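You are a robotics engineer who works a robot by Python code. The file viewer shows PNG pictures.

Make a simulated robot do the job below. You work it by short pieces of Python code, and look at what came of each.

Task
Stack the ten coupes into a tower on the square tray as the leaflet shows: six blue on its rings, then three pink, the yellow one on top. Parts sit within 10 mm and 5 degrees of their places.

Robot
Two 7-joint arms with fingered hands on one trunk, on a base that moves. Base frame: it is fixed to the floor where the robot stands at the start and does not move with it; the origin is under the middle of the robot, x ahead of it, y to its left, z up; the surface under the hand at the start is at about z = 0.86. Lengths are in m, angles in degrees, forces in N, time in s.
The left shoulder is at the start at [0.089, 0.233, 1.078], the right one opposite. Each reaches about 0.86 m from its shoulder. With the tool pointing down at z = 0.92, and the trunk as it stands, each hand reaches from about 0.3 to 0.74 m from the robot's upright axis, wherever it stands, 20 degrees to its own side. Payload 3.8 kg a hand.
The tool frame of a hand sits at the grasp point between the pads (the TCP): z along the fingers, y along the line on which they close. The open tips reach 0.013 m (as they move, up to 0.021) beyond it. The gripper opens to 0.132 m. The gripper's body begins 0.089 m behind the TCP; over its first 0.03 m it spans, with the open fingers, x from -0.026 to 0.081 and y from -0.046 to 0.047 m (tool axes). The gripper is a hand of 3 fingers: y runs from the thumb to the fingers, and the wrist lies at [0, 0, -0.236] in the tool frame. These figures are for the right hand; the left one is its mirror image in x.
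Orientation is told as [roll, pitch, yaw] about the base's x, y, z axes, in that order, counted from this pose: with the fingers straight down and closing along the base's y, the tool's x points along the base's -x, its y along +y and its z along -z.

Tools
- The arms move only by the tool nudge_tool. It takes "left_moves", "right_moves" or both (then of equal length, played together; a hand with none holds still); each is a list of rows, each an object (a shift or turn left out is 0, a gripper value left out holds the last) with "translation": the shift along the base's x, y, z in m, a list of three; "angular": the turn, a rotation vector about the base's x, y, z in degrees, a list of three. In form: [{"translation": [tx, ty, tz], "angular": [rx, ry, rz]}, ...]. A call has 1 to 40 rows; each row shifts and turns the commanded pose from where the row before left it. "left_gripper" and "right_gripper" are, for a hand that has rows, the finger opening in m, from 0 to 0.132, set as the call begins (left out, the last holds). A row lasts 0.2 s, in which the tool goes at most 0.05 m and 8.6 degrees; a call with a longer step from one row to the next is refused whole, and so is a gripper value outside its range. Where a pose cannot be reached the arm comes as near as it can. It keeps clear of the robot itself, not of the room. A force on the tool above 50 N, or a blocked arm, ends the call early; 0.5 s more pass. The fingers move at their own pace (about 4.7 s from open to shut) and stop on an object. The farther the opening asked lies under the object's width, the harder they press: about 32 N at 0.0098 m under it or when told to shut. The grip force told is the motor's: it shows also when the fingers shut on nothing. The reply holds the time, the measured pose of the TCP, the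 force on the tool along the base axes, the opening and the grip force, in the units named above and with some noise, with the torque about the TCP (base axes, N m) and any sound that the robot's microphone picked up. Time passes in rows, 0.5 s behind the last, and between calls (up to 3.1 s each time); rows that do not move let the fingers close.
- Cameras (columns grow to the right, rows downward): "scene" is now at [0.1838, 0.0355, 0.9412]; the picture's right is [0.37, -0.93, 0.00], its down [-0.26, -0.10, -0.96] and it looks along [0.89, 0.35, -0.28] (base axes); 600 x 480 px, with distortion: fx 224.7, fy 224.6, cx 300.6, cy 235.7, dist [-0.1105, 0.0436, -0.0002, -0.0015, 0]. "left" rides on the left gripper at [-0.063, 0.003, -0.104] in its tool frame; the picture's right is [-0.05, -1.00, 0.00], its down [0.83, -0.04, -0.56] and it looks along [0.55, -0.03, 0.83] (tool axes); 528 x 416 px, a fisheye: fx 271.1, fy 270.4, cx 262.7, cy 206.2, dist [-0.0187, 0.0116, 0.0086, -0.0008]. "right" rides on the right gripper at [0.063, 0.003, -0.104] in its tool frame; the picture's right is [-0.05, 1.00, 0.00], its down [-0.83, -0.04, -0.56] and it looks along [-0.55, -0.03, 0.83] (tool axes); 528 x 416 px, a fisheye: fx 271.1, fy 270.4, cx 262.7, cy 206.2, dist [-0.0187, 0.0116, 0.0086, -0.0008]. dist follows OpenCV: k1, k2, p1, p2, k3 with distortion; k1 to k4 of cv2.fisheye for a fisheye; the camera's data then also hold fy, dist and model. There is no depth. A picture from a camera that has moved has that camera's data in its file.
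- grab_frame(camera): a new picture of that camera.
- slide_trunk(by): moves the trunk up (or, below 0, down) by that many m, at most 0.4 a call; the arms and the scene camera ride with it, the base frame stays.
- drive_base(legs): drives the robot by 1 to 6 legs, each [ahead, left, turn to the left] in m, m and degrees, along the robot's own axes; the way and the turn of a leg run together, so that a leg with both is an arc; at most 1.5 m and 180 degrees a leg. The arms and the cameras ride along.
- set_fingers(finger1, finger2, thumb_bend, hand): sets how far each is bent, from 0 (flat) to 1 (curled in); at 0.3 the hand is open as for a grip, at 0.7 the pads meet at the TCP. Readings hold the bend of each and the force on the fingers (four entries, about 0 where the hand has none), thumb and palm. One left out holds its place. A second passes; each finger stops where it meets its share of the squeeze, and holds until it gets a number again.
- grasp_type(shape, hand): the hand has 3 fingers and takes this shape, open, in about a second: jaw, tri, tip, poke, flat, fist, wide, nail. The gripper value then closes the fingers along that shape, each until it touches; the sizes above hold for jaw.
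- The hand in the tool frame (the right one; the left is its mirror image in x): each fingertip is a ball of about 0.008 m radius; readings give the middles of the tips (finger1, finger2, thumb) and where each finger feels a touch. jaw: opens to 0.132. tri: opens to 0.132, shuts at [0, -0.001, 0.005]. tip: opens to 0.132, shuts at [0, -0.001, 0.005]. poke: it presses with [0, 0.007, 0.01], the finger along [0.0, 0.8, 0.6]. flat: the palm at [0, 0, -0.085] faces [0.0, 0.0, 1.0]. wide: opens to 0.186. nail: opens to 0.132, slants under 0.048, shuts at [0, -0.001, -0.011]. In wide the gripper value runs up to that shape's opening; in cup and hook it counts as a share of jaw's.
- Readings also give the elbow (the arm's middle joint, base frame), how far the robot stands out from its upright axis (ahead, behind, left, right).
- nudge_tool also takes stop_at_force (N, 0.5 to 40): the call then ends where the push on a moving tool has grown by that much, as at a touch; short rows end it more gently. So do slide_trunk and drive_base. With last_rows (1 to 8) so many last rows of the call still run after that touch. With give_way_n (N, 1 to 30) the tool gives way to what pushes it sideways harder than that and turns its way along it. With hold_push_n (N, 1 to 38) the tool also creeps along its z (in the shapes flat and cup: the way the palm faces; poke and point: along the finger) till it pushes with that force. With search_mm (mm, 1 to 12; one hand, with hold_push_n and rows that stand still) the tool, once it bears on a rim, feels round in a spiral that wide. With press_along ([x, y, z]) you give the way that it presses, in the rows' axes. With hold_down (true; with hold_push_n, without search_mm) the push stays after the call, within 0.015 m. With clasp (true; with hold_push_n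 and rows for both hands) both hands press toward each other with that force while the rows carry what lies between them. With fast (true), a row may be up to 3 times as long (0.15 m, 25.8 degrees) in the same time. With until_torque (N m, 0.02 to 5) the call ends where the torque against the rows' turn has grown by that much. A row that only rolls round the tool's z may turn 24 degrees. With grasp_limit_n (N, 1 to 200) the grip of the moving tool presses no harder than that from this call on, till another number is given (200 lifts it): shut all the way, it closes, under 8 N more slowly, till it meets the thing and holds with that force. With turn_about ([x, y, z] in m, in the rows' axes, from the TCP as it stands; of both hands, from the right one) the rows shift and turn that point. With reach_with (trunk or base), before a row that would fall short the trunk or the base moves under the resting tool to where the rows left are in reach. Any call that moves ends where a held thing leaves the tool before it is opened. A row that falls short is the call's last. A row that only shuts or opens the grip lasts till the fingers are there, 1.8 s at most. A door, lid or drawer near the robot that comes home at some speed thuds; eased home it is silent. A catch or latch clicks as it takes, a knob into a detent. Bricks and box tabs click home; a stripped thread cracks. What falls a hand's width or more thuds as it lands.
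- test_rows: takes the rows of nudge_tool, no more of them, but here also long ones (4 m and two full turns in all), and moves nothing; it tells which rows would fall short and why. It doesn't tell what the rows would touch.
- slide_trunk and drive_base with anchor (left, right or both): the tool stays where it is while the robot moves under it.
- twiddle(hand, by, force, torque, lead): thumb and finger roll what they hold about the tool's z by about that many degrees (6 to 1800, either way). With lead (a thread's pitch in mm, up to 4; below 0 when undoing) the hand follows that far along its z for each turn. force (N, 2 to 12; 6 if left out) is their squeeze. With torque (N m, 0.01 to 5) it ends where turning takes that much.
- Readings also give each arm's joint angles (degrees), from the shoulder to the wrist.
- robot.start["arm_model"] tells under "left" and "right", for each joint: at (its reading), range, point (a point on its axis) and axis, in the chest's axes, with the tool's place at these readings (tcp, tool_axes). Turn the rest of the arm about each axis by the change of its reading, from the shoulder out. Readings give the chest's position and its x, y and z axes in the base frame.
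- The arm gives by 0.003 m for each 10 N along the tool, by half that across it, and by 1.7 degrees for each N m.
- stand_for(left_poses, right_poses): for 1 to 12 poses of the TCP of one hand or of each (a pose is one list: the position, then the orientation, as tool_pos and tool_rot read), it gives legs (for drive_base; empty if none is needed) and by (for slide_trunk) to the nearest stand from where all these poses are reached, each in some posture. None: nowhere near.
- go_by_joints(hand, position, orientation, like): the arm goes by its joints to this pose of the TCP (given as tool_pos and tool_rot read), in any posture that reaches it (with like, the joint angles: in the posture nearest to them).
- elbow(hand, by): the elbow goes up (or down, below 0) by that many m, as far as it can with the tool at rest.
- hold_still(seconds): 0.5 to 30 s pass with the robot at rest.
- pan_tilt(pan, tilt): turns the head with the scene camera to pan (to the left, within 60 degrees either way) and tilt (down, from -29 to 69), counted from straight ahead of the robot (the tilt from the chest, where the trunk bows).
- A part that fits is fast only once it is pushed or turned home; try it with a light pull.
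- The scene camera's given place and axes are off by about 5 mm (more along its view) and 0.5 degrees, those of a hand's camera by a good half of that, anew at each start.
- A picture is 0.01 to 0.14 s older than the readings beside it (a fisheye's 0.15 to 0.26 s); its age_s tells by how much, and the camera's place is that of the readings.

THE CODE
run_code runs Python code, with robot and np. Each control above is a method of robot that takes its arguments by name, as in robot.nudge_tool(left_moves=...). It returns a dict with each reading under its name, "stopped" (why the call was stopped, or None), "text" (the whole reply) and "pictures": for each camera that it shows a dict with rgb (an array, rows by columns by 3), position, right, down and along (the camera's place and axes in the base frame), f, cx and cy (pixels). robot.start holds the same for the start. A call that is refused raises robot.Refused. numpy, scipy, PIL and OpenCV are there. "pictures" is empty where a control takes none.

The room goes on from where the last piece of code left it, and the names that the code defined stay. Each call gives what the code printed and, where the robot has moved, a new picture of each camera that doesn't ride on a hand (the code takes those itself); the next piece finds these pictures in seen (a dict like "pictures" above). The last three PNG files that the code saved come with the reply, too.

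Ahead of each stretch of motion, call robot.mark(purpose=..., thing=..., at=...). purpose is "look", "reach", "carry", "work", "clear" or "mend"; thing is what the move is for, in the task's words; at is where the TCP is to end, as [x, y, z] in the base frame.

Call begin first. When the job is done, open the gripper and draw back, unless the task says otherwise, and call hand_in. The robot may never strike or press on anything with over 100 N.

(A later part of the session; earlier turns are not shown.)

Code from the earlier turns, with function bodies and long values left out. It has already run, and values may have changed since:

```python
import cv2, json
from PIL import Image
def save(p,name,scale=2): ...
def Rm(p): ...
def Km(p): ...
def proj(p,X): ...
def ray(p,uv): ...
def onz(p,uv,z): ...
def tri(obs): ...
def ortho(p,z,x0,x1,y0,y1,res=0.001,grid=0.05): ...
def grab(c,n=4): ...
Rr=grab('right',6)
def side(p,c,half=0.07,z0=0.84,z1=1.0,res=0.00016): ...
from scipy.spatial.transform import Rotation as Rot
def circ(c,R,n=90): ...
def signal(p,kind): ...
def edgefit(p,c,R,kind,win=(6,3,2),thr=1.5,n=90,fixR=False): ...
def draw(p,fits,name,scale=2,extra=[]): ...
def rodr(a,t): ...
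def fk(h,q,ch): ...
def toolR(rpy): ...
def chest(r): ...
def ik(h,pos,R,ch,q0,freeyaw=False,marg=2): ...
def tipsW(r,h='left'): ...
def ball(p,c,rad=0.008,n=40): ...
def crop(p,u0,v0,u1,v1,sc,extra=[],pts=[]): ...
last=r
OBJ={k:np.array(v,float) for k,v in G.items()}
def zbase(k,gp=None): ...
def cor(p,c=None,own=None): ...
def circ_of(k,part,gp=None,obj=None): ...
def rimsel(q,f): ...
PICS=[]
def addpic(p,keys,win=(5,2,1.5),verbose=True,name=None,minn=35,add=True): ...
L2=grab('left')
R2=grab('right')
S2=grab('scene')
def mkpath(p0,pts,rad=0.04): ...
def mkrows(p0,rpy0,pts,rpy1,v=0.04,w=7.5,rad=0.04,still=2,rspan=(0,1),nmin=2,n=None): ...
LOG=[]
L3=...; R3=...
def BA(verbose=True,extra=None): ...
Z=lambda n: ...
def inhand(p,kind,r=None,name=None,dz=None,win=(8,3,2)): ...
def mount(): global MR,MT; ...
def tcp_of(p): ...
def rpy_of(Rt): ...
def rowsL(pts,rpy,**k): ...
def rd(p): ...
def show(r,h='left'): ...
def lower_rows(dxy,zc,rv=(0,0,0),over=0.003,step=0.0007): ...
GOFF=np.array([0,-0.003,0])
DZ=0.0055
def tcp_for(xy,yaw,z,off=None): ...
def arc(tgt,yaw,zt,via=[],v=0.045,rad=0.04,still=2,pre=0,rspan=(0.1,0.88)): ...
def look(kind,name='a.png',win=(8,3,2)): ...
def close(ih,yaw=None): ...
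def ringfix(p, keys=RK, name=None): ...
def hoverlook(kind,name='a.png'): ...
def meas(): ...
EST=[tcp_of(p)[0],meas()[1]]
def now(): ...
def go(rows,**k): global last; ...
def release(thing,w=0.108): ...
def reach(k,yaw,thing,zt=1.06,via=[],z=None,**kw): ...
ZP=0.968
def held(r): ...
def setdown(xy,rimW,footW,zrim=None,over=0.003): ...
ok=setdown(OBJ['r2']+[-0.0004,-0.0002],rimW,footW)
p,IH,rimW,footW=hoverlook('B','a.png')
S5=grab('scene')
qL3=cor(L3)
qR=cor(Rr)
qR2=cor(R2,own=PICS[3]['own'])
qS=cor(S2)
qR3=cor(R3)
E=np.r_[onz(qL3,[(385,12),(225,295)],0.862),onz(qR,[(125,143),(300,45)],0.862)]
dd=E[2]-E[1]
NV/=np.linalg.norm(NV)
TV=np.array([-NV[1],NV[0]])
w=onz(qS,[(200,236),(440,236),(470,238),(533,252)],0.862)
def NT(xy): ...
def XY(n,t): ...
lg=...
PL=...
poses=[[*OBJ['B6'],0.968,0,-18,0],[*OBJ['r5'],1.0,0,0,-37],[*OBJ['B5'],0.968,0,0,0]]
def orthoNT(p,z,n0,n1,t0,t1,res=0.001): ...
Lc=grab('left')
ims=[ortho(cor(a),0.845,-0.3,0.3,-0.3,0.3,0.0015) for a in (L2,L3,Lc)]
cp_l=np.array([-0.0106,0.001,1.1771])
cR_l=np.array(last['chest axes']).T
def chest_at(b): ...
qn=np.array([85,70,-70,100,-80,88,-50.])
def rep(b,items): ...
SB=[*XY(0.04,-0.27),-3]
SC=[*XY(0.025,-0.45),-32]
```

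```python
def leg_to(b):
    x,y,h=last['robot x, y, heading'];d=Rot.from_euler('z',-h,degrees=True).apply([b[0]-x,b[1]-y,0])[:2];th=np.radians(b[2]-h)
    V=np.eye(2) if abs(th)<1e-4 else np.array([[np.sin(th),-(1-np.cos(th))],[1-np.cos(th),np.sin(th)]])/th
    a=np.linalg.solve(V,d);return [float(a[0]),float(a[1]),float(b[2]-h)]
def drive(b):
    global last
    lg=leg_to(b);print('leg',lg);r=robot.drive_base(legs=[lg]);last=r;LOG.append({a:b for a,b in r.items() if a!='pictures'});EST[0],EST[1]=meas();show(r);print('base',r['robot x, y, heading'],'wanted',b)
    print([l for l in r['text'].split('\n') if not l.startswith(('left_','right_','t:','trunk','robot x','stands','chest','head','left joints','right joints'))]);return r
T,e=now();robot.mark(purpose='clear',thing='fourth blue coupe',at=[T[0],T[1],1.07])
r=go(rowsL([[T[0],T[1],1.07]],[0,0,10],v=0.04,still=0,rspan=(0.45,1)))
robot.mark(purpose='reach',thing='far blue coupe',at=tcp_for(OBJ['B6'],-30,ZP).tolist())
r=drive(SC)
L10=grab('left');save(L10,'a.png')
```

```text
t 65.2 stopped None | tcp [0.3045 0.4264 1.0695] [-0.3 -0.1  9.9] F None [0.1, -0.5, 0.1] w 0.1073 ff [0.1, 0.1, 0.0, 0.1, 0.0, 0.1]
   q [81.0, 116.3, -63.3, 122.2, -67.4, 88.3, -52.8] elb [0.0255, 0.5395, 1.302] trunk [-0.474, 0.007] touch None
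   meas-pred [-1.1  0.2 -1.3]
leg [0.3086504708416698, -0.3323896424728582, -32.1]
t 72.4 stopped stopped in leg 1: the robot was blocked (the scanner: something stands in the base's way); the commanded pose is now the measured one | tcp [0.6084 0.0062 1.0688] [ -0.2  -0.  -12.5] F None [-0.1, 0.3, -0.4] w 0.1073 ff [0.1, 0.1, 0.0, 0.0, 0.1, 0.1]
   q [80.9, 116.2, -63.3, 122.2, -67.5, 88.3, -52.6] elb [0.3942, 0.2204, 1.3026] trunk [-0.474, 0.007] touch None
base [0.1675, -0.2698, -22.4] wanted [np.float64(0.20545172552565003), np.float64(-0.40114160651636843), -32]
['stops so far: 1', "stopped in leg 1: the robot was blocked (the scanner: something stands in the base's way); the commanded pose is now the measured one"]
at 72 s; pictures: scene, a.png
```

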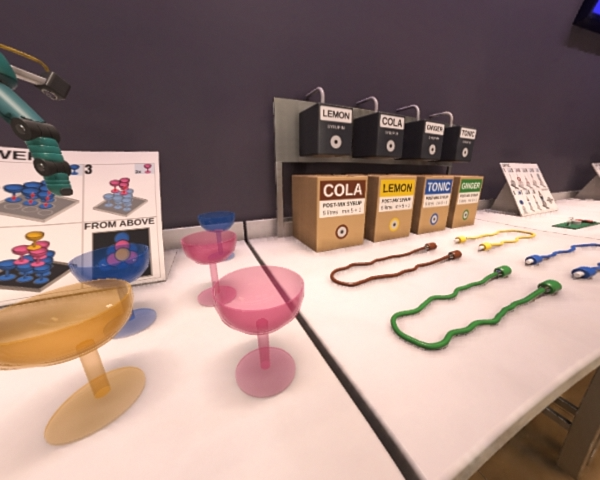

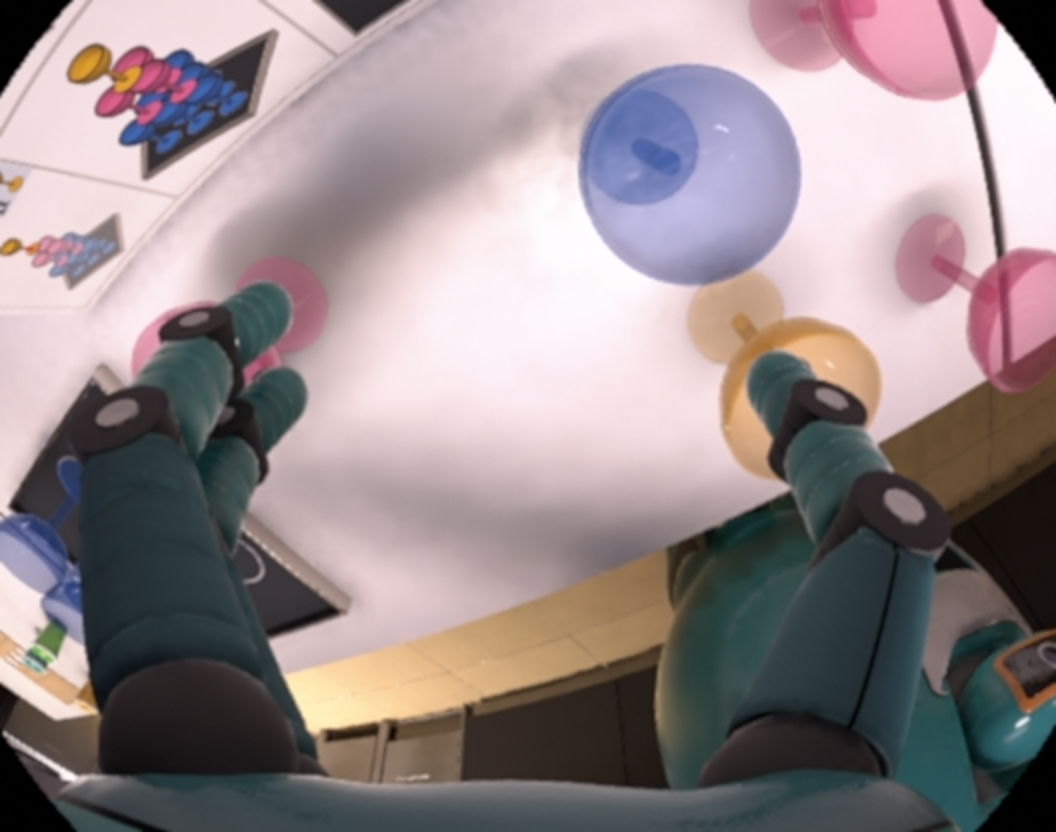

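```python
R6=grab('right');S6=grab('scene');save(R6,'b.png')
o=addpic(L10,['B5','Y','P1','P2','P3'],win=(10,4,2),name='a.png',add=False)
b=last['robot x, y, heading'];print(NT(b),np.linalg.norm(lg[:,:2]-b[:2],axis=1))
for h in(-38,-42,-46): rep([b[0],b[1],h],[('B6',OBJ['B6'],z,-30) for z in(0.968,1.06,1.12)])
```

```text
B5 rim [ 0.6283 -0.0635] d(mm) [-0.1  0.6] 68 0.18
   B5 foot [ 0.6286 -0.0639] d(mm) [0.2 0.2] 66 0.3
   Y rim [ 0.5126 -0.1199] d(mm) [-0.3 -0.1] 33 0.28
   Y foot [ 0.5128 -0.1199] d(mm) [-0.1 -0.2] 60 0.49
   P1 foot [ 0.5454 -0.2807] d(mm) [-0.  -0.8] 90 0.37
   P2 foot [ 0.7054 -0.1726] d(mm) [-0.3 -0.3] 43 0.27
   P3 foot [0.5722 0.1732] d(mm) [ 0.1 -0.2] 67 0.43
Traceback (most recent call last):
  File "code31", line 4, in <module>
    b=last['robot x, y, heading'];print(NT(b),np.linalg.norm(lg[:,:2]-b[:2],axis=1))
                                                             ~~^^^^^^
TypeError: list indices must be integers or slices, not tuple
at 72 s; pictures: b.png, a.png
```

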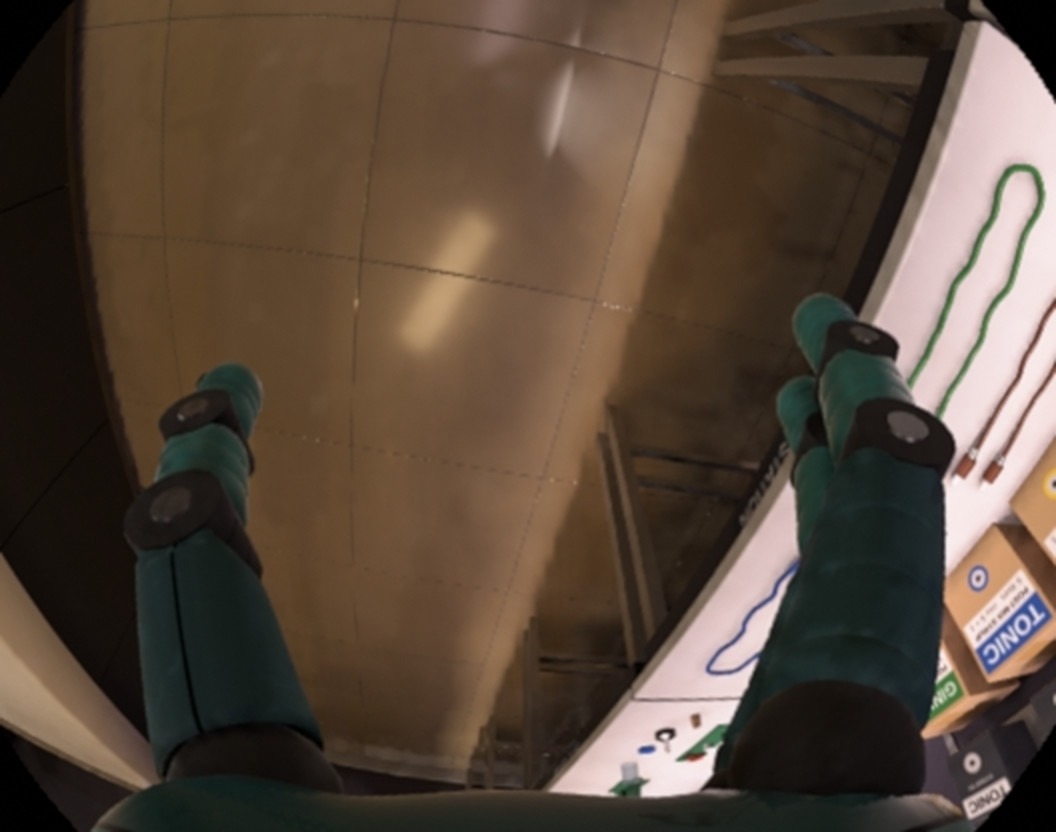

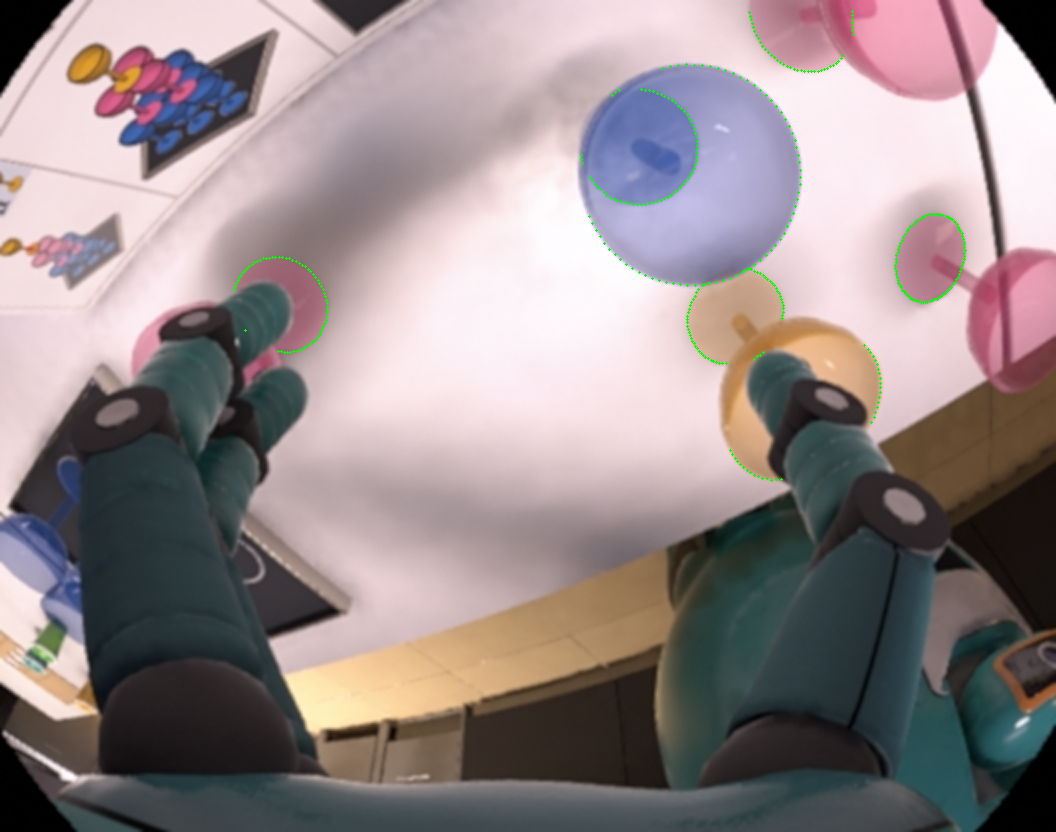

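```python
b=last['robot x, y, heading']
rep([b[0],b[1],-42],[('B6',OBJ['B6'],z,-30) for z in(0.968,1.06,1.12)])
r=drive([b[0]-0.004,b[1]+0.001,-42])
L11=grab('left');save(L11,'a.png')
tgt=tcp_for(OBJ['B6'],-30,1.02)
print(NT(now()[0]),NT(tgt))
rows=rowsL([[*XY(0.64,-0.475),1.06],[tgt[0],tgt[1],1.05],tgt],[0,0,-30],rad=[0.06,0.025],v=0.035,rspan=(0,0.6))
print(robot.test_rows(left_moves=rows)['text'])
```

```text
stand [  0.168  -0.27  -42.   ] shoulder [ 0.2744 -0.2467]
   B6 0.968 [ 74.  92. -72.  69. -77.  83. -84.] 0.0 [0.64 0.03 1.23]
   B6 1.06 [ 84.  93. -70.  65. -79.  96. -86.] 0.0 [0.64 0.02 1.26]
   B6 1.12 [ 92.  91. -69.  59. -82. 105. -88.] 0.0 [0.64 0.01 1.27]
leg [-0.003936816442073768, -0.0012916004593748276, -19.6]
t 74.0 stopped None | tcp [ 0.6727 -0.1591  1.0699] [ -0.2  -0.  -32.3] F None [0.6, 0.3, 0.6] w 0.1073 ff [0.1, 0.0, 0.0, 0.0, 0.1, 0.0]
   q [80.9, 116.2, -63.3, 122.2, -67.5, 88.3, -52.6] elb [0.5455, 0.1112, 1.2997] trunk [-0.474, 0.007] touch None
base [0.158, -0.2726, -42.3] wanted [0.1635, -0.2688, -42]
['stops so far: 1']
[ 0.5503 -0.4184] [ 0.7723 -0.472 ]
every row is in reach
left fingertips at the last pose, as now bent (base frame): [[0.939, -0.07, 1.013], [0.918, -0.059, 1.012], [0.866, -0.173, 1.014]]
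at 74 s; pictures: scene, a.png
```

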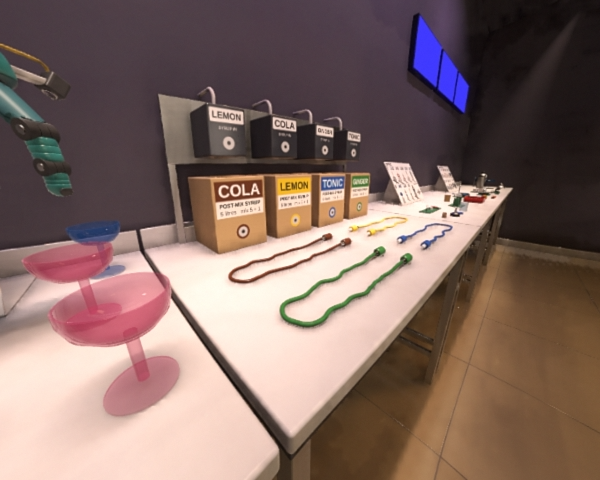

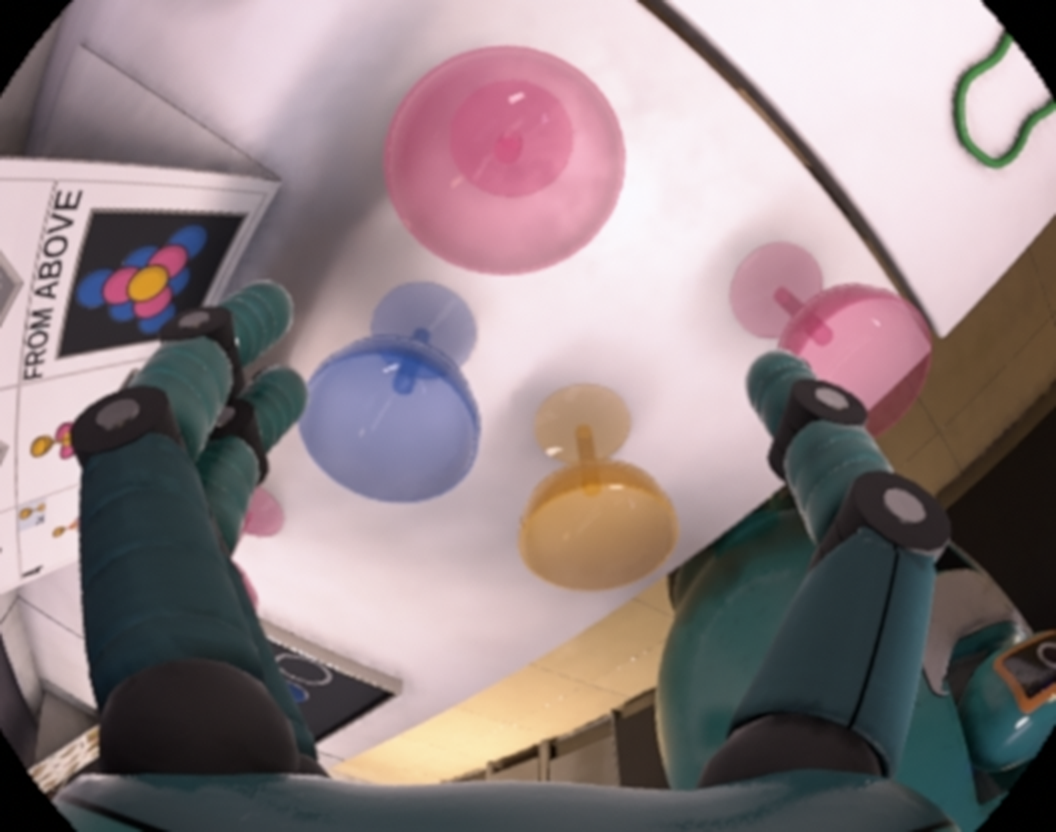

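```python
le=onz(cor(L11),[(140,91),(41,22)],0.863);print([NT(a) for a in le]);assert min(NT(a)[1] for a in le)>-0.375
rows=rowsL([[*XY(0.64,-0.475),1.06],[tgt[0],tgt[1],1.05],tgt],[0,0,-35],rad=[0.06,0.025],v=0.035,rspan=(0,0.6))
r=go(rows)
L12=grab('left');o=addpic(L12,['B6','P2'],win=(10,4,2),name='a.png',add=False)
```

```text
[array([ 0.6765, -0.3456]), array([ 0.8637, -0.359 ])]
t 76.7 stopped None | tcp [ 0.8969 -0.1187  1.0166] [ -0.1   0.1 -34.9] F [-0.25, -0.76, 0.08] [-0.5, 0.0, -0.2] w 0.1073 ff [0.0, 0.0, 0.0, 0.0, 0.1, 0.0]
   q [74.7, 91.5, -64.8, 64.0, -79.6, 91.8, -91.5] elb [0.6357, 0.0205, 1.2396] trunk [-0.474, 0.007] touch None
   meas-pred [-0.5 -0.7 -3.4]
  !! ['stops so far: 1']
   B6 rim [ 0.8961 -0.1198] d(mm) [0.2 0.8] 41 0.15
   B6 foot [ 0.8962 -0.1194] d(mm) [0.4 1.2] 59 0.32
   P2 foot [ 0.7081 -0.1715] d(mm) [2.4 0.8] 56 0.29
at 77 s; pictures: scene, a.png
```

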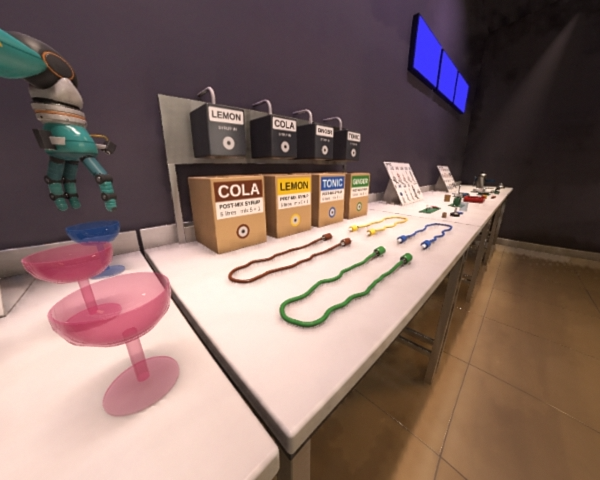

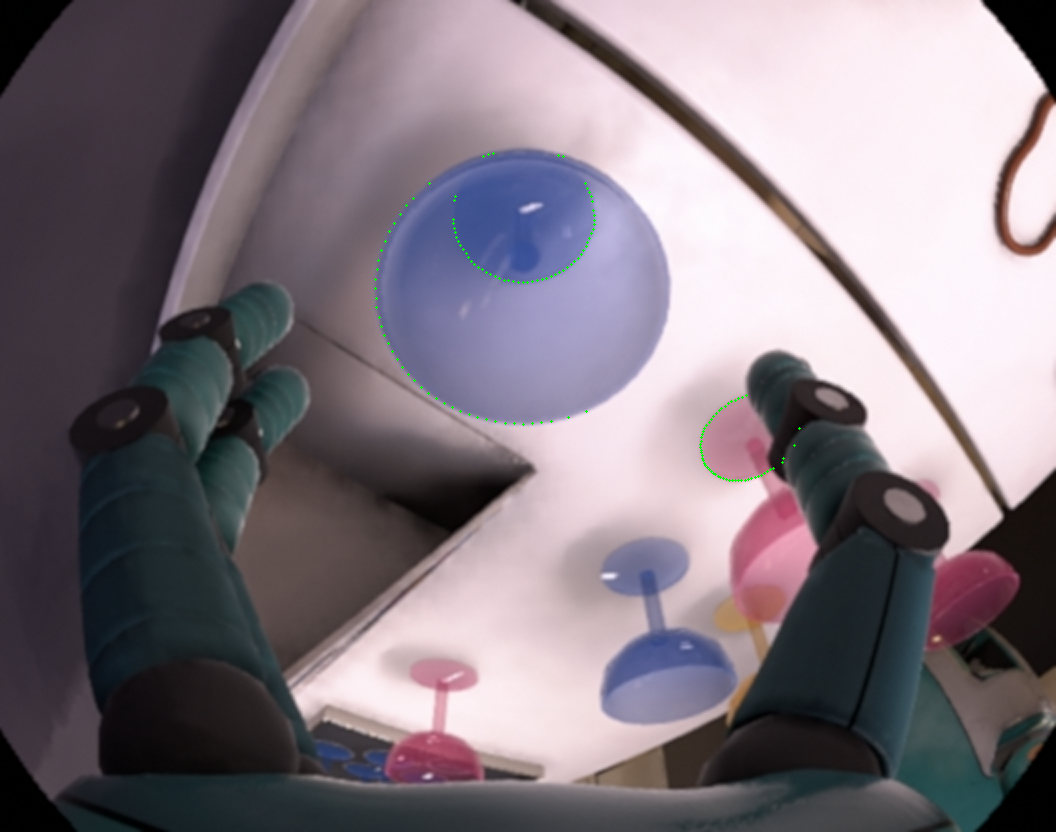

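```python
tgt=tcp_for(OBJ['B6']+[0.0002,0.0008],-35,0.967)
r=go(rowsL([tgt],[0,0,-35],v=0.02))
p,IH=look('B','b.png')
r=close(IH);p,IH=look('B',name='a.png');held(r);IH0=IH
```

```text
t 78.0 stopped None | tcp [ 0.898  -0.1172  0.9673] [  0.   -0.4 -35.3] F [0.24, 0.06, -0.27] [-0.4, -0.5, 0.7] w 0.1073 ff [0.0, 0.1, 0.0, 0.0, 0.1, 0.0]
   q [71.4, 90.9, -69.4, 65.3, -77.3, 83.7, -92.0] elb [0.6337, 0.0238, 1.2298] trunk [-0.474, 0.007] touch None
   meas-pred [0.6 0.4 0.7]
  !! ['stops so far: 1']
in hand (tool mm): rim [ 2.5 -2.9 -5.7] 125 foot [  3.1  -3.1 104.1] 104 tilt [ 0.3 -0.1]
foot [ 0.895  -0.118   0.8637] rim [ 0.895  -0.1178  0.9736]
corr [-2.   1.5  0.2]
t 79.7 stopped None | tcp [ 0.8961 -0.1161  0.9678] [ -0.2   0.1 -35.4] F [0.04, 0.1, 0.31] [-0.1, -0.1, -0.5] w 0.0772 ff [3.2, 3.3, 0.0, 0.0, 6.3, 0.1]
   q [71.5, 91.0, -69.4, 65.2, -77.2, 84.3, -92.1] elb [0.6326, 0.0206, 1.2321] trunk [-0.474, 0.007] touch [[-0.0104, 0.0388, 0.005], [0.0114, 0.0386, 0.0037], [0.0006, -0.0443, -0.0029]]
   meas-pred [ 0.2 -1.   0.9]
  !! ['stops so far: 1']
in hand (tool mm): rim [ 0.6 -2.4 -5.2] 116 foot [  0.6  -2.5 104.7] 104 tilt [ 0. -0.]
foot [ 0.8933 -0.1198  0.8646] rim [ 0.8938 -0.1197  0.9744]
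at 80 s; pictures: scene, b.png, a.png
```

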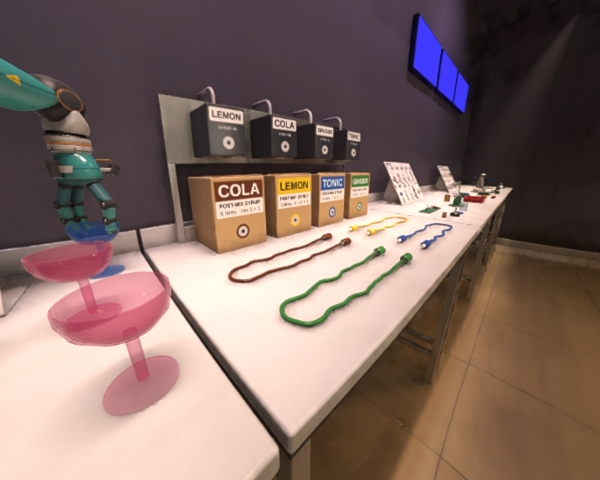

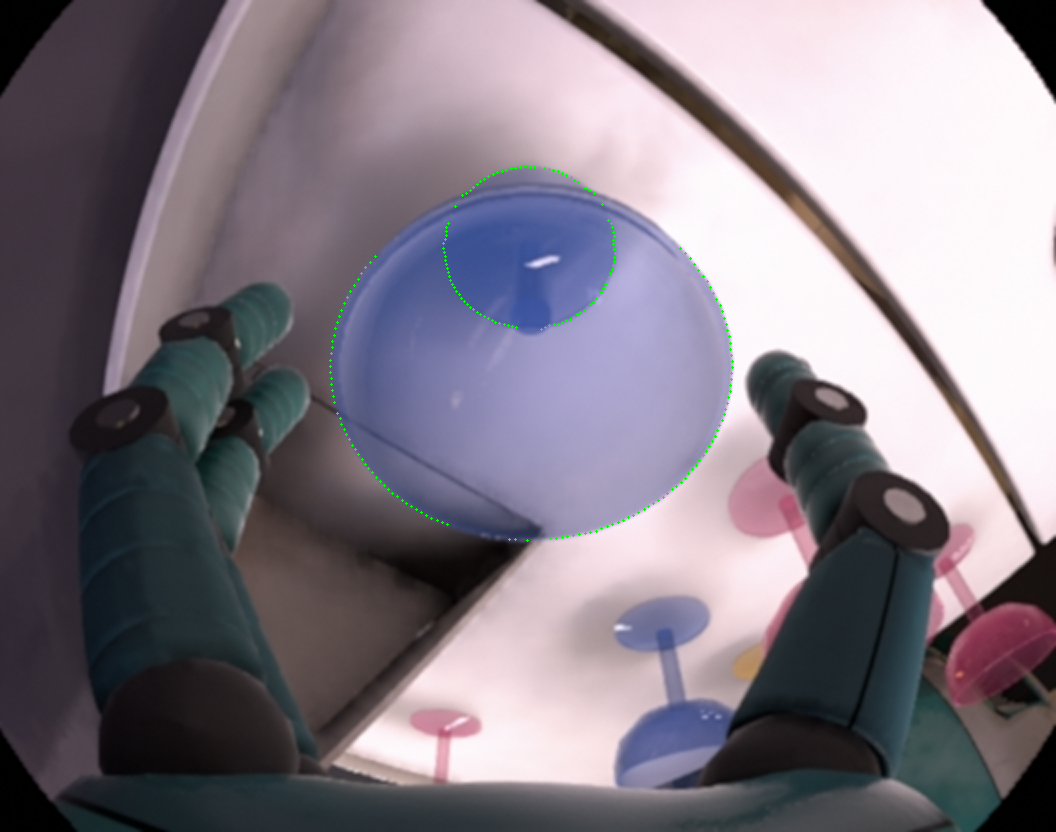

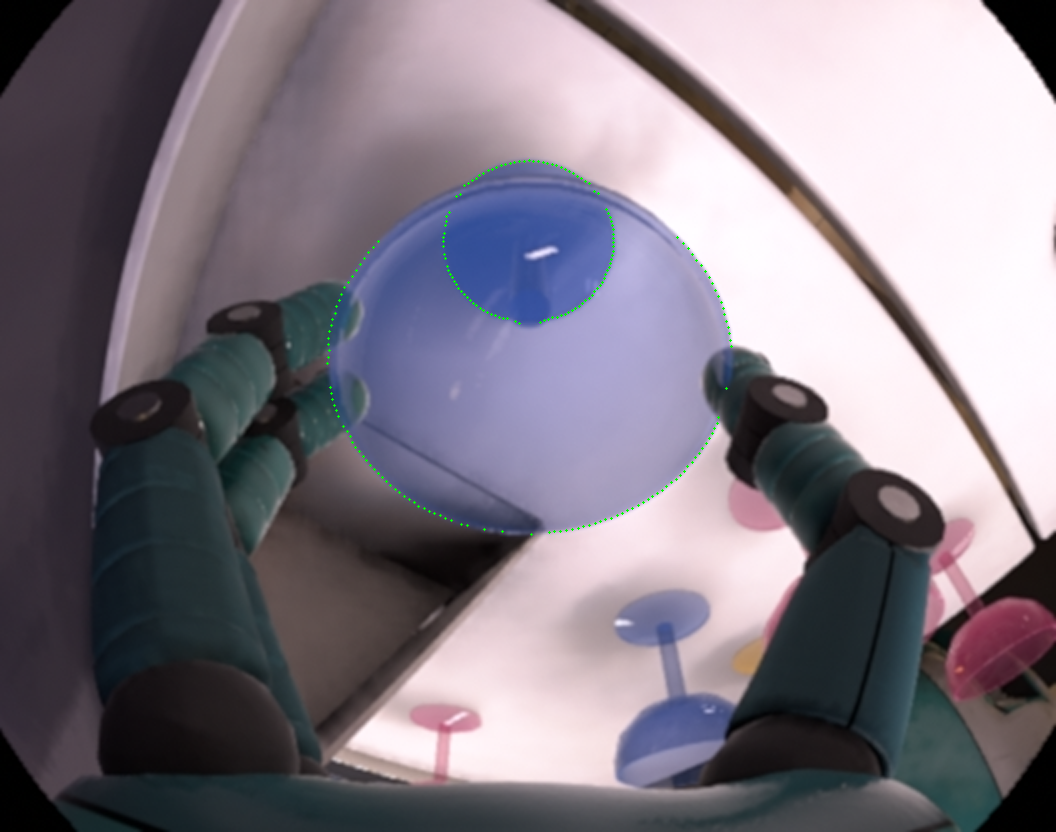

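```python
yaw=82.4;tgt=tcp_for(OBJ['r0'],yaw,1.003,IH[0]*[1,1,0])
robot.mark(purpose='carry',thing='far blue coupe',at=[tgt[0],tgt[1],0.973])
T,e=now()
r=go(rowsL([[T[0],T[1],1.03],[*XY(0.715,-0.472),1.13],[*XY(0.55,-0.40),1.13]],[0,0,0],rad=[0.03,0.04],v=0.04,still=0,rspan=(0.5,1)));held(r)
SB=[*XY(0.038,-0.272),-2]
r=drive(SB);held(r)
p,IH=look('B')
rows=rowsL([[tgt[0],tgt[1],1.13],tgt],[0,0,yaw],v=0.04,still=3,rad=0.04,rspan=(0,0.75))
print(robot.test_rows(left_moves=rows)['text'])
```

```text
t 82.8 stopped None | tcp [ 0.665  -0.142   1.1311] [0.1 0.2 0.1] F None [0.0, -0.4, -0.5] w 0.0772 ff [3.2, 3.3, 0.0, 0.1, 6.3, 0.0]
   q [85.0, 118.6, -56.4, 118.5, -61.6, 99.4, -21.8] elb [0.5299, 0.1211, 1.3074] trunk [-0.474, 0.007] touch [[-0.0093, 0.0391, 0.0048], [0.0111, 0.0393, 0.0033], [0.0015, -0.0452, -0.003]]
   meas-pred [-0.   1.   2.7]
  !! ['stops so far: 1']
leg [-0.02736770984961477, 0.03231058571656637, 40.3]
t 85.1 stopped None | tcp [0.4504 0.1906 1.1325] [ 0.1  0.2 40.1] F None [0.4, -0.4, -0.5] w 0.0772 ff [3.2, 3.3, 0.0, 0.0, 6.4, 0.1]
   q [84.9, 118.6, -56.4, 118.5, -61.6, 99.3, -21.8] elb [0.1812, 0.3076, 1.3083] trunk [-0.474, 0.008] touch [[-0.0091, 0.0391, 0.0047], [0.0111, 0.0391, 0.0042], [0.0014, -0.045, -0.0035]]
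base [0.1497, -0.2351, -2.3] wanted [np.float64(0.14510389607732935), np.float64(-0.23317988623202388), -2]
['stops so far: 1']
in hand (tool mm): rim [ 0.9 -2.5 -5.1] 87 foot [  0.7  -2.6 104.7] 103 tilt [-0.1 -0.1]
foot [0.4508 0.1878 1.0272] rim [0.451  0.1879 1.137 ]
every row is in reach
left fingertips at the last pose, as now bent (base frame): [[0.296, 0.362, 0.996], [0.293, 0.338, 0.997], [0.39, 0.337, 0.998]]
at 85 s; pictures: scene, a.png
```

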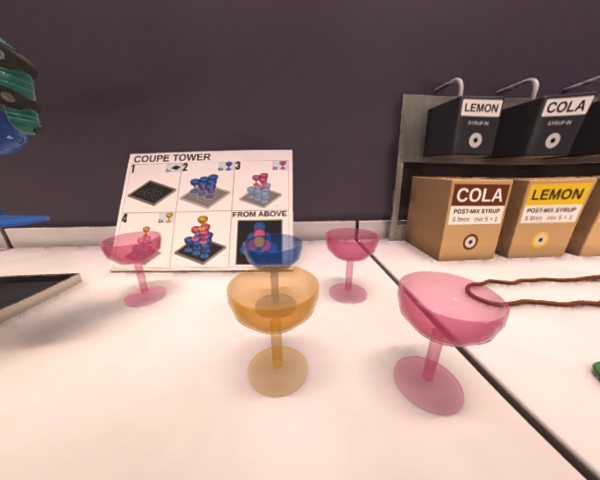

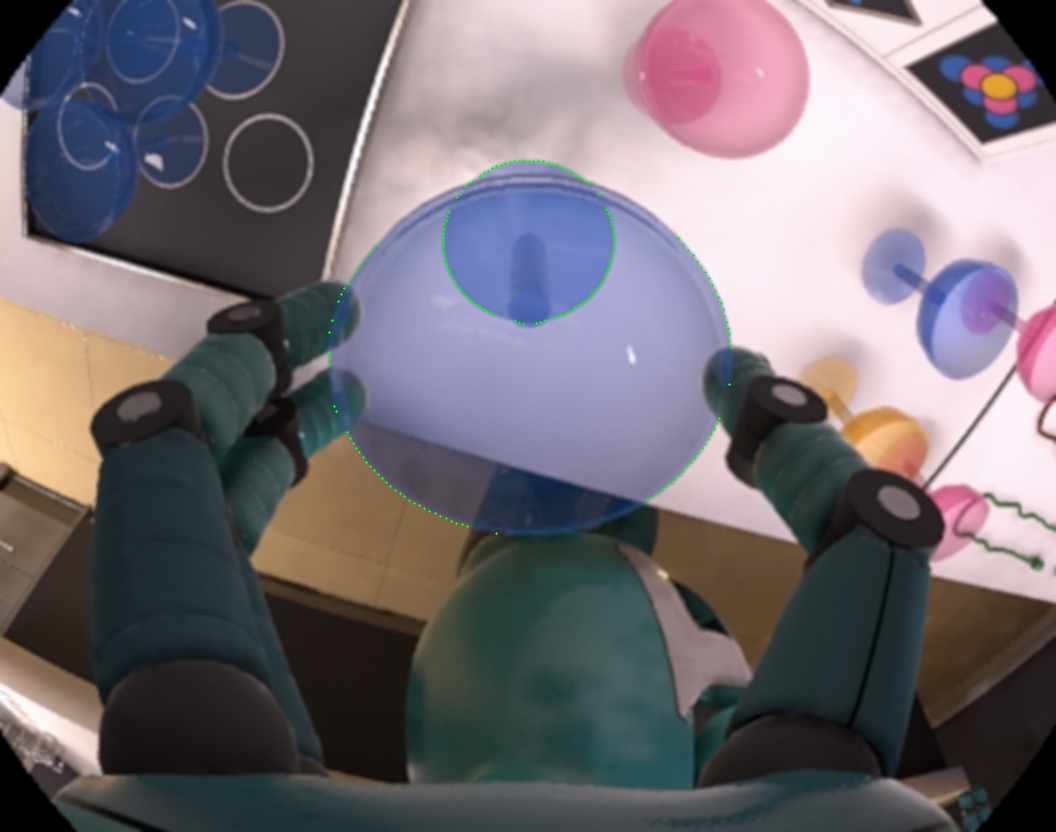

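```python
tgt=tcp_for(OBJ['r0']+[0,-0.001],yaw,1.003,IH[0]*[1,1,0])
rows=rowsL([[tgt[0],tgt[1],1.09],tgt],[0,0,yaw],v=0.04,still=3,rad=0.04,rspan=(0,0.75))
r=go(rows)
p,IH,rimW,footW=hoverlook('B');print(OBJ['r0'],tgt)
```

```text
t 87.9 stopped None | tcp [0.3386 0.3428 1.0029] [ 0.1  0.1 82.1] F [0.3, -0.18, -0.65] [-0.3, -0.3, -0.9] w 0.0772 ff [3.2, 3.2, 0.0, 0.0, 6.3, 0.1]
   q [78.0, 142.2, -90.6, 117.3, -69.4, 71.5, -17.4] elb [0.0622, 0.2699, 1.3236] trunk [-0.474, 0.008] touch [[-0.0094, 0.039, 0.0047], [0.0104, 0.0394, 0.004], [0.0014, -0.0446, -0.003]]
   meas-pred [-0.7  1.  -0.2]
  !! ['stops so far: 1']
in hand (tool mm): rim [ 0.1 -2.5 -5.3] 113 foot [  0.4  -2.8 104.5] 94 tilt [ 0.1 -0.2]
rings [('r0', 88), ('r1', 66), ('r2', 63)] pose fix mm [-0.4 -1.2 -0.3] [-0.25 -0.06  0.01]
true tcp [0.3378 0.3431 1.0026] foot [0.3404 0.3419 0.8981] rim [0.3402 0.3427 1.0079]
[0.3412 0.3422] [0.3389 0.3424 1.003 ]
at 88 s; pictures: scene, a.png
```

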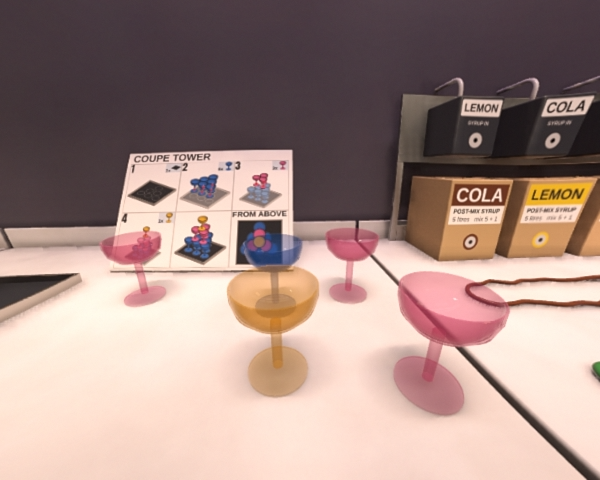

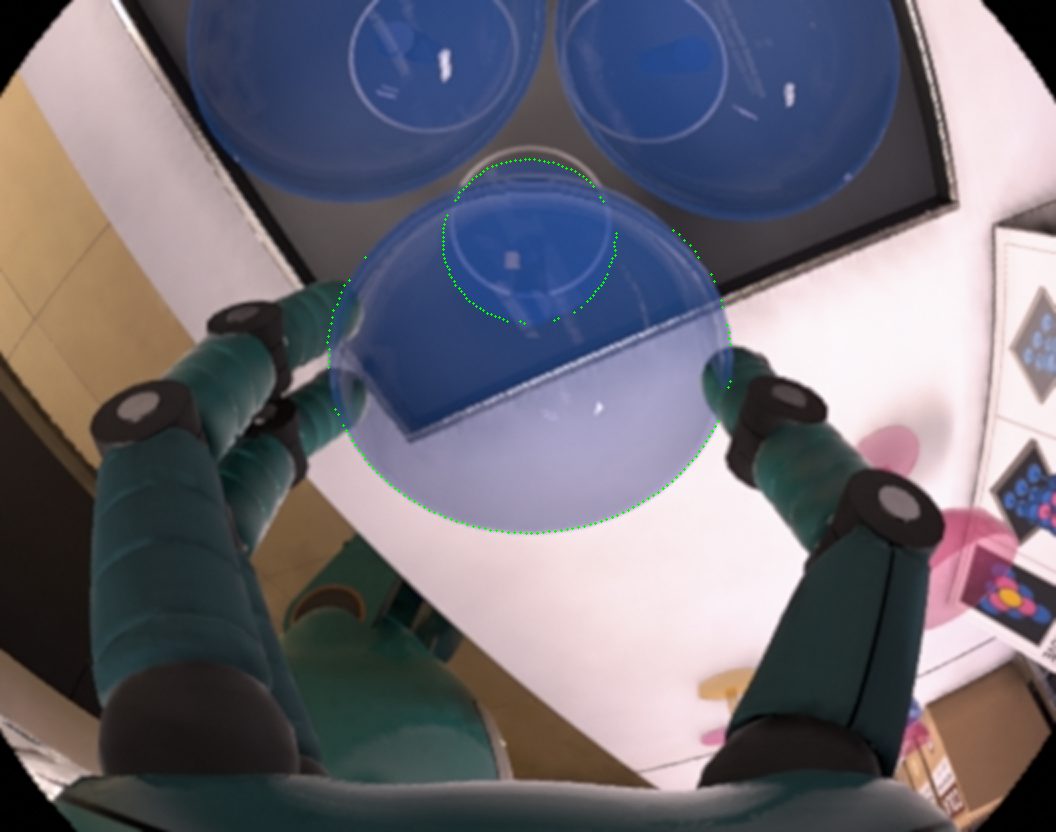

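```python
ok=setdown(OBJ['r0']+[0,-0.0004],rimW,footW)
p,IH,rimW,footW=hoverlook('B','b.png');print(OBJ['r0'])
assert ok and np.linalg.norm(rimW[:2]-OBJ['r0'])<0.003
release('far blue coupe')
reach('B5',70,'last blue coupe')
p,IH=look('B')
```

```text
d [ 0.9 -0.5] zc 0.9744
t 90.8 stopped stopped in row 12 (left hand): the force on the tool changed by as much as was asked; the commanded pose now lies on the row's line, as far along as the tool got | tcp [0.3398 0.3431 0.9735] [ 0.   0.2 82.1] F None [0.2, 0.1, -0.2] w 0.0772 ff [3.2, 3.4, 0.0, 0.0, 6.5, 0.1]
   q [76.6, 140.2, -94.8, 118.0, -71.3, 65.8, -16.6] elb [0.0712, 0.2731, 1.3228] trunk [-0.474, 0.008] touch [[-0.0101, 0.0392, 0.0048], [0.0108, 0.0392, 0.0035], [0.0008, -0.0446, -0.0025]]
   meas-pred [0.3 0.9 1.9]
  !! ['stops so far: 1']
in hand (tool mm): rim [ 0.1 -2.4 -5.5] 110 foot [ -1.5  -2.2 104.4] 61 tilt [-0.9  0.1]
rings [('r0', 89), ('r1', 59), ('r2', 59)] pose fix mm [ 0.5 -1.5 -0.1] [-0.06 -0.04 -0.03]
true tcp [0.3391 0.3427 0.9728] foot [0.3413 0.3437 0.8684] rim [0.3415 0.3423 0.9782]
[0.3412 0.3422]
t 92.7 stopped None | tcp [0.3398 0.3432 0.9734] [ 0.1  0.2 82.1] F [-0.23, 0.13, -0.17] [-0.7, 0.4, -0.6] w 0.1074 ff [0.1, 0.1, 0.1, 0.0, 0.0, 0.0]
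   q [76.6, 140.2, -94.8, 118.0, -71.4, 65.8, -16.6] elb [0.0712, 0.2731, 1.3228] trunk [-0.474, 0.008] touch None
   meas-pred [ 0.   0.1 -0.1]
  !! ['stops so far: 1']
t 96.8 stopped None | tcp [ 0.6251 -0.0635  0.9678] [-0.2  0.  70.2] F [0.07, 0.22, -0.17] [0.4, -0.3, 0.6] w 0.1074 ff [0.1, 0.0, 0.0, 0.0, 0.0, 0.0]
   q [85.1, 59.3, -66.1, 101.0, -88.9, 91.3, 42.3] elb [0.4589, 0.1809, 1.196] trunk [-0.474, 0.008] touch None
   meas-pred [-1.3 -1.1 -0.5]
  !! ['stops so far: 1']
tgt [ 0.6256 -0.063   0.968 ] [ 0.6284 -0.064 ]
in hand (tool mm): rim [-3.6 -3.8 -5.6] 147 foot [ -3.6  -3.6 104.3] 108 tilt [0.  0.1]
foot [ 0.6297 -0.0616  0.8629] rim [ 0.6294 -0.0616  0.9727]
at 97 s; pictures: scene, b.png, a.png
```

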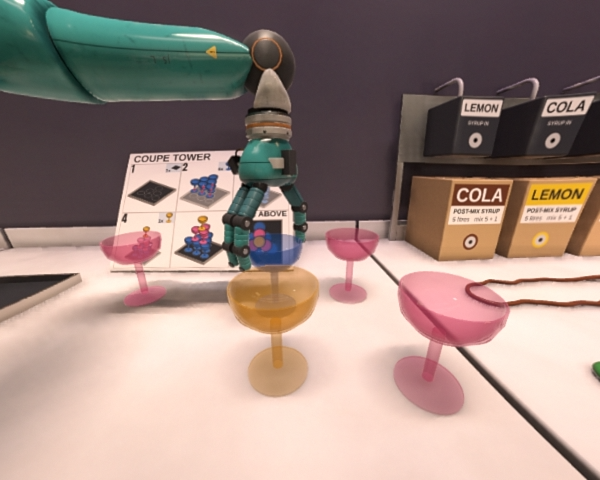

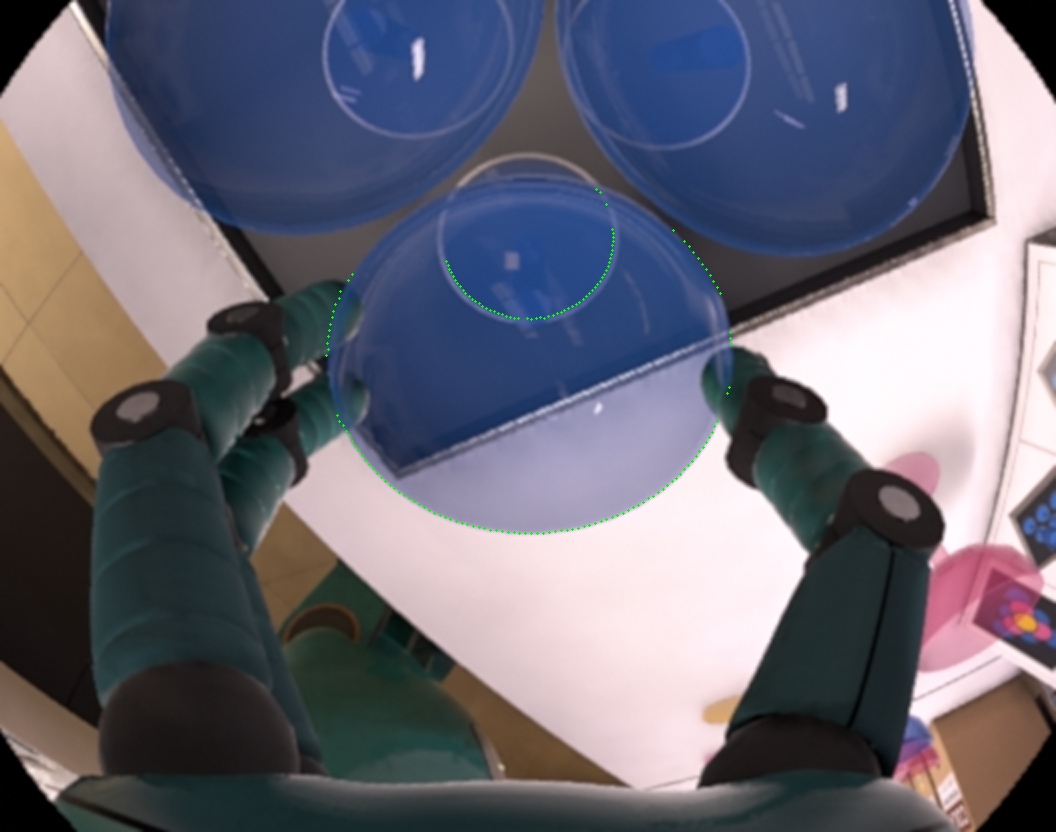

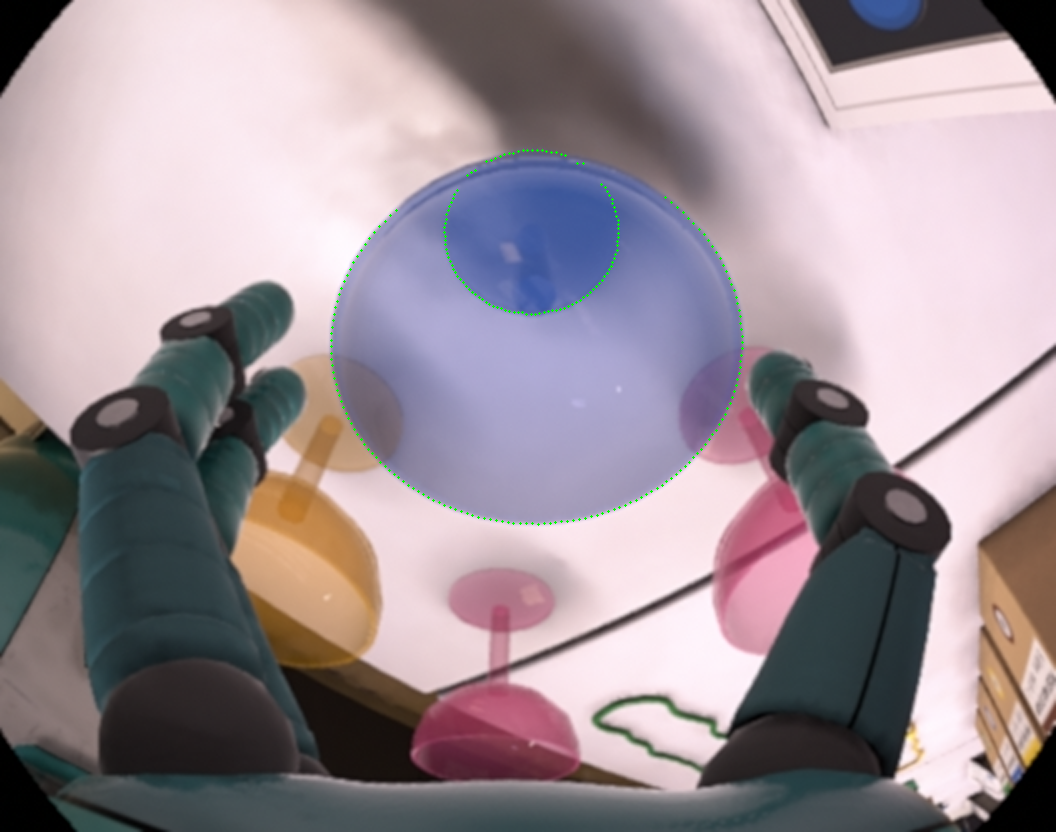

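```python
T,e=now();d=toolR(e)@(IH[0]-(GOFF+[0,0,-DZ]))
r=close(IH);p,IH=look('B',name='b.png');held(r);IH0=IH
assert np.abs(IH[1]-IH[0])[:2].max()<0.003
yaw=142.4;tgt=tcp_for(OBJ['r5']+[-0.001,0.001],yaw,1.003,IH[0]*[1,1,0])
robot.mark(purpose='carry',thing='last blue coupe',at=[tgt[0],tgt[1],0.973])
rows=arc(tgt,yaw,1.135,v=0.04,still=3,rad=0.04,rspan=(0.12,0.8));print(len(rows))
r=go(rows)
p,IH,rimW,footW=hoverlook('B');print(OBJ['r5'],tgt)
```

```text
corr [2.  3.1 0.1]
t 98.5 stopped None | tcp [ 0.627  -0.0603  0.9677] [ 0.1 -0.4 70.2] F [-0.02, 0.09, -0.16] [-0.4, -0.5, -1.0] w 0.0775 ff [3.4, 2.7, 0.1, 0.1, 6.0, 0.0]
   q [85.3, 59.2, -66.2, 100.4, -88.8, 91.8, 41.8] elb [0.4573, 0.1844, 1.1949] trunk [-0.474, 0.008] touch [[-0.0116, 0.039, 0.0048], [0.0085, 0.0393, 0.0048], [0.0002, -0.0447, -0.0034]]
   meas-pred [ 0.   0.1 -0.3]
  !! ['stops so far: 1']
in hand (tool mm): rim [-0.4 -2.9 -5.1] 127 foot [  0.3  -3.3 104.8] 111 tilt [ 0.4 -0.2]
foot [ 0.6289 -0.0605  0.8633] rim [ 0.6288 -0.0606  0.9732]
30
t 104.6 stopped None | tcp [0.2688 0.5056 1.0031] [ -0.3  -0.1 142.4] F [-0.02, 0.21, -0.45] [0.1, -0.1, -0.4] w 0.0775 ff [3.4, 2.7, 0.0, 0.1, 6.0, 0.0]
   q [92.3, 139.5, -107.4, 81.6, -69.8, 79.2, 10.9] elb [0.065, 0.2881, 1.2821] trunk [-0.474, 0.008] touch [[-0.0112, 0.0388, 0.0048], [0.0086, 0.0391, 0.005], [0.0, -0.0452, -0.0023]]
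   meas-pred [-1.8 -0.3  0.1]
  !! ['stops so far: 1']
in hand (tool mm): rim [-0.8 -3.  -4.5] 108 foot [ -0.   -3.2 105.3] 75 tilt [ 0.4 -0.1]
rings [('r0', 85), ('r1', 79), ('r2', 70), ('r3', 90), ('r4', 79), ('r5', 89)] pose fix mm [ 1.  -0.9  0.5] [-0.21 -0.08 -0.07]
true tcp [0.2686 0.5042 1.0032] foot [0.2708 0.5071 0.8979] rim [0.2698 0.5071 1.0077]
[0.272  0.5073] [0.2696 0.5057 1.003 ]
at 105 s; pictures: scene, b.png, a.png
```

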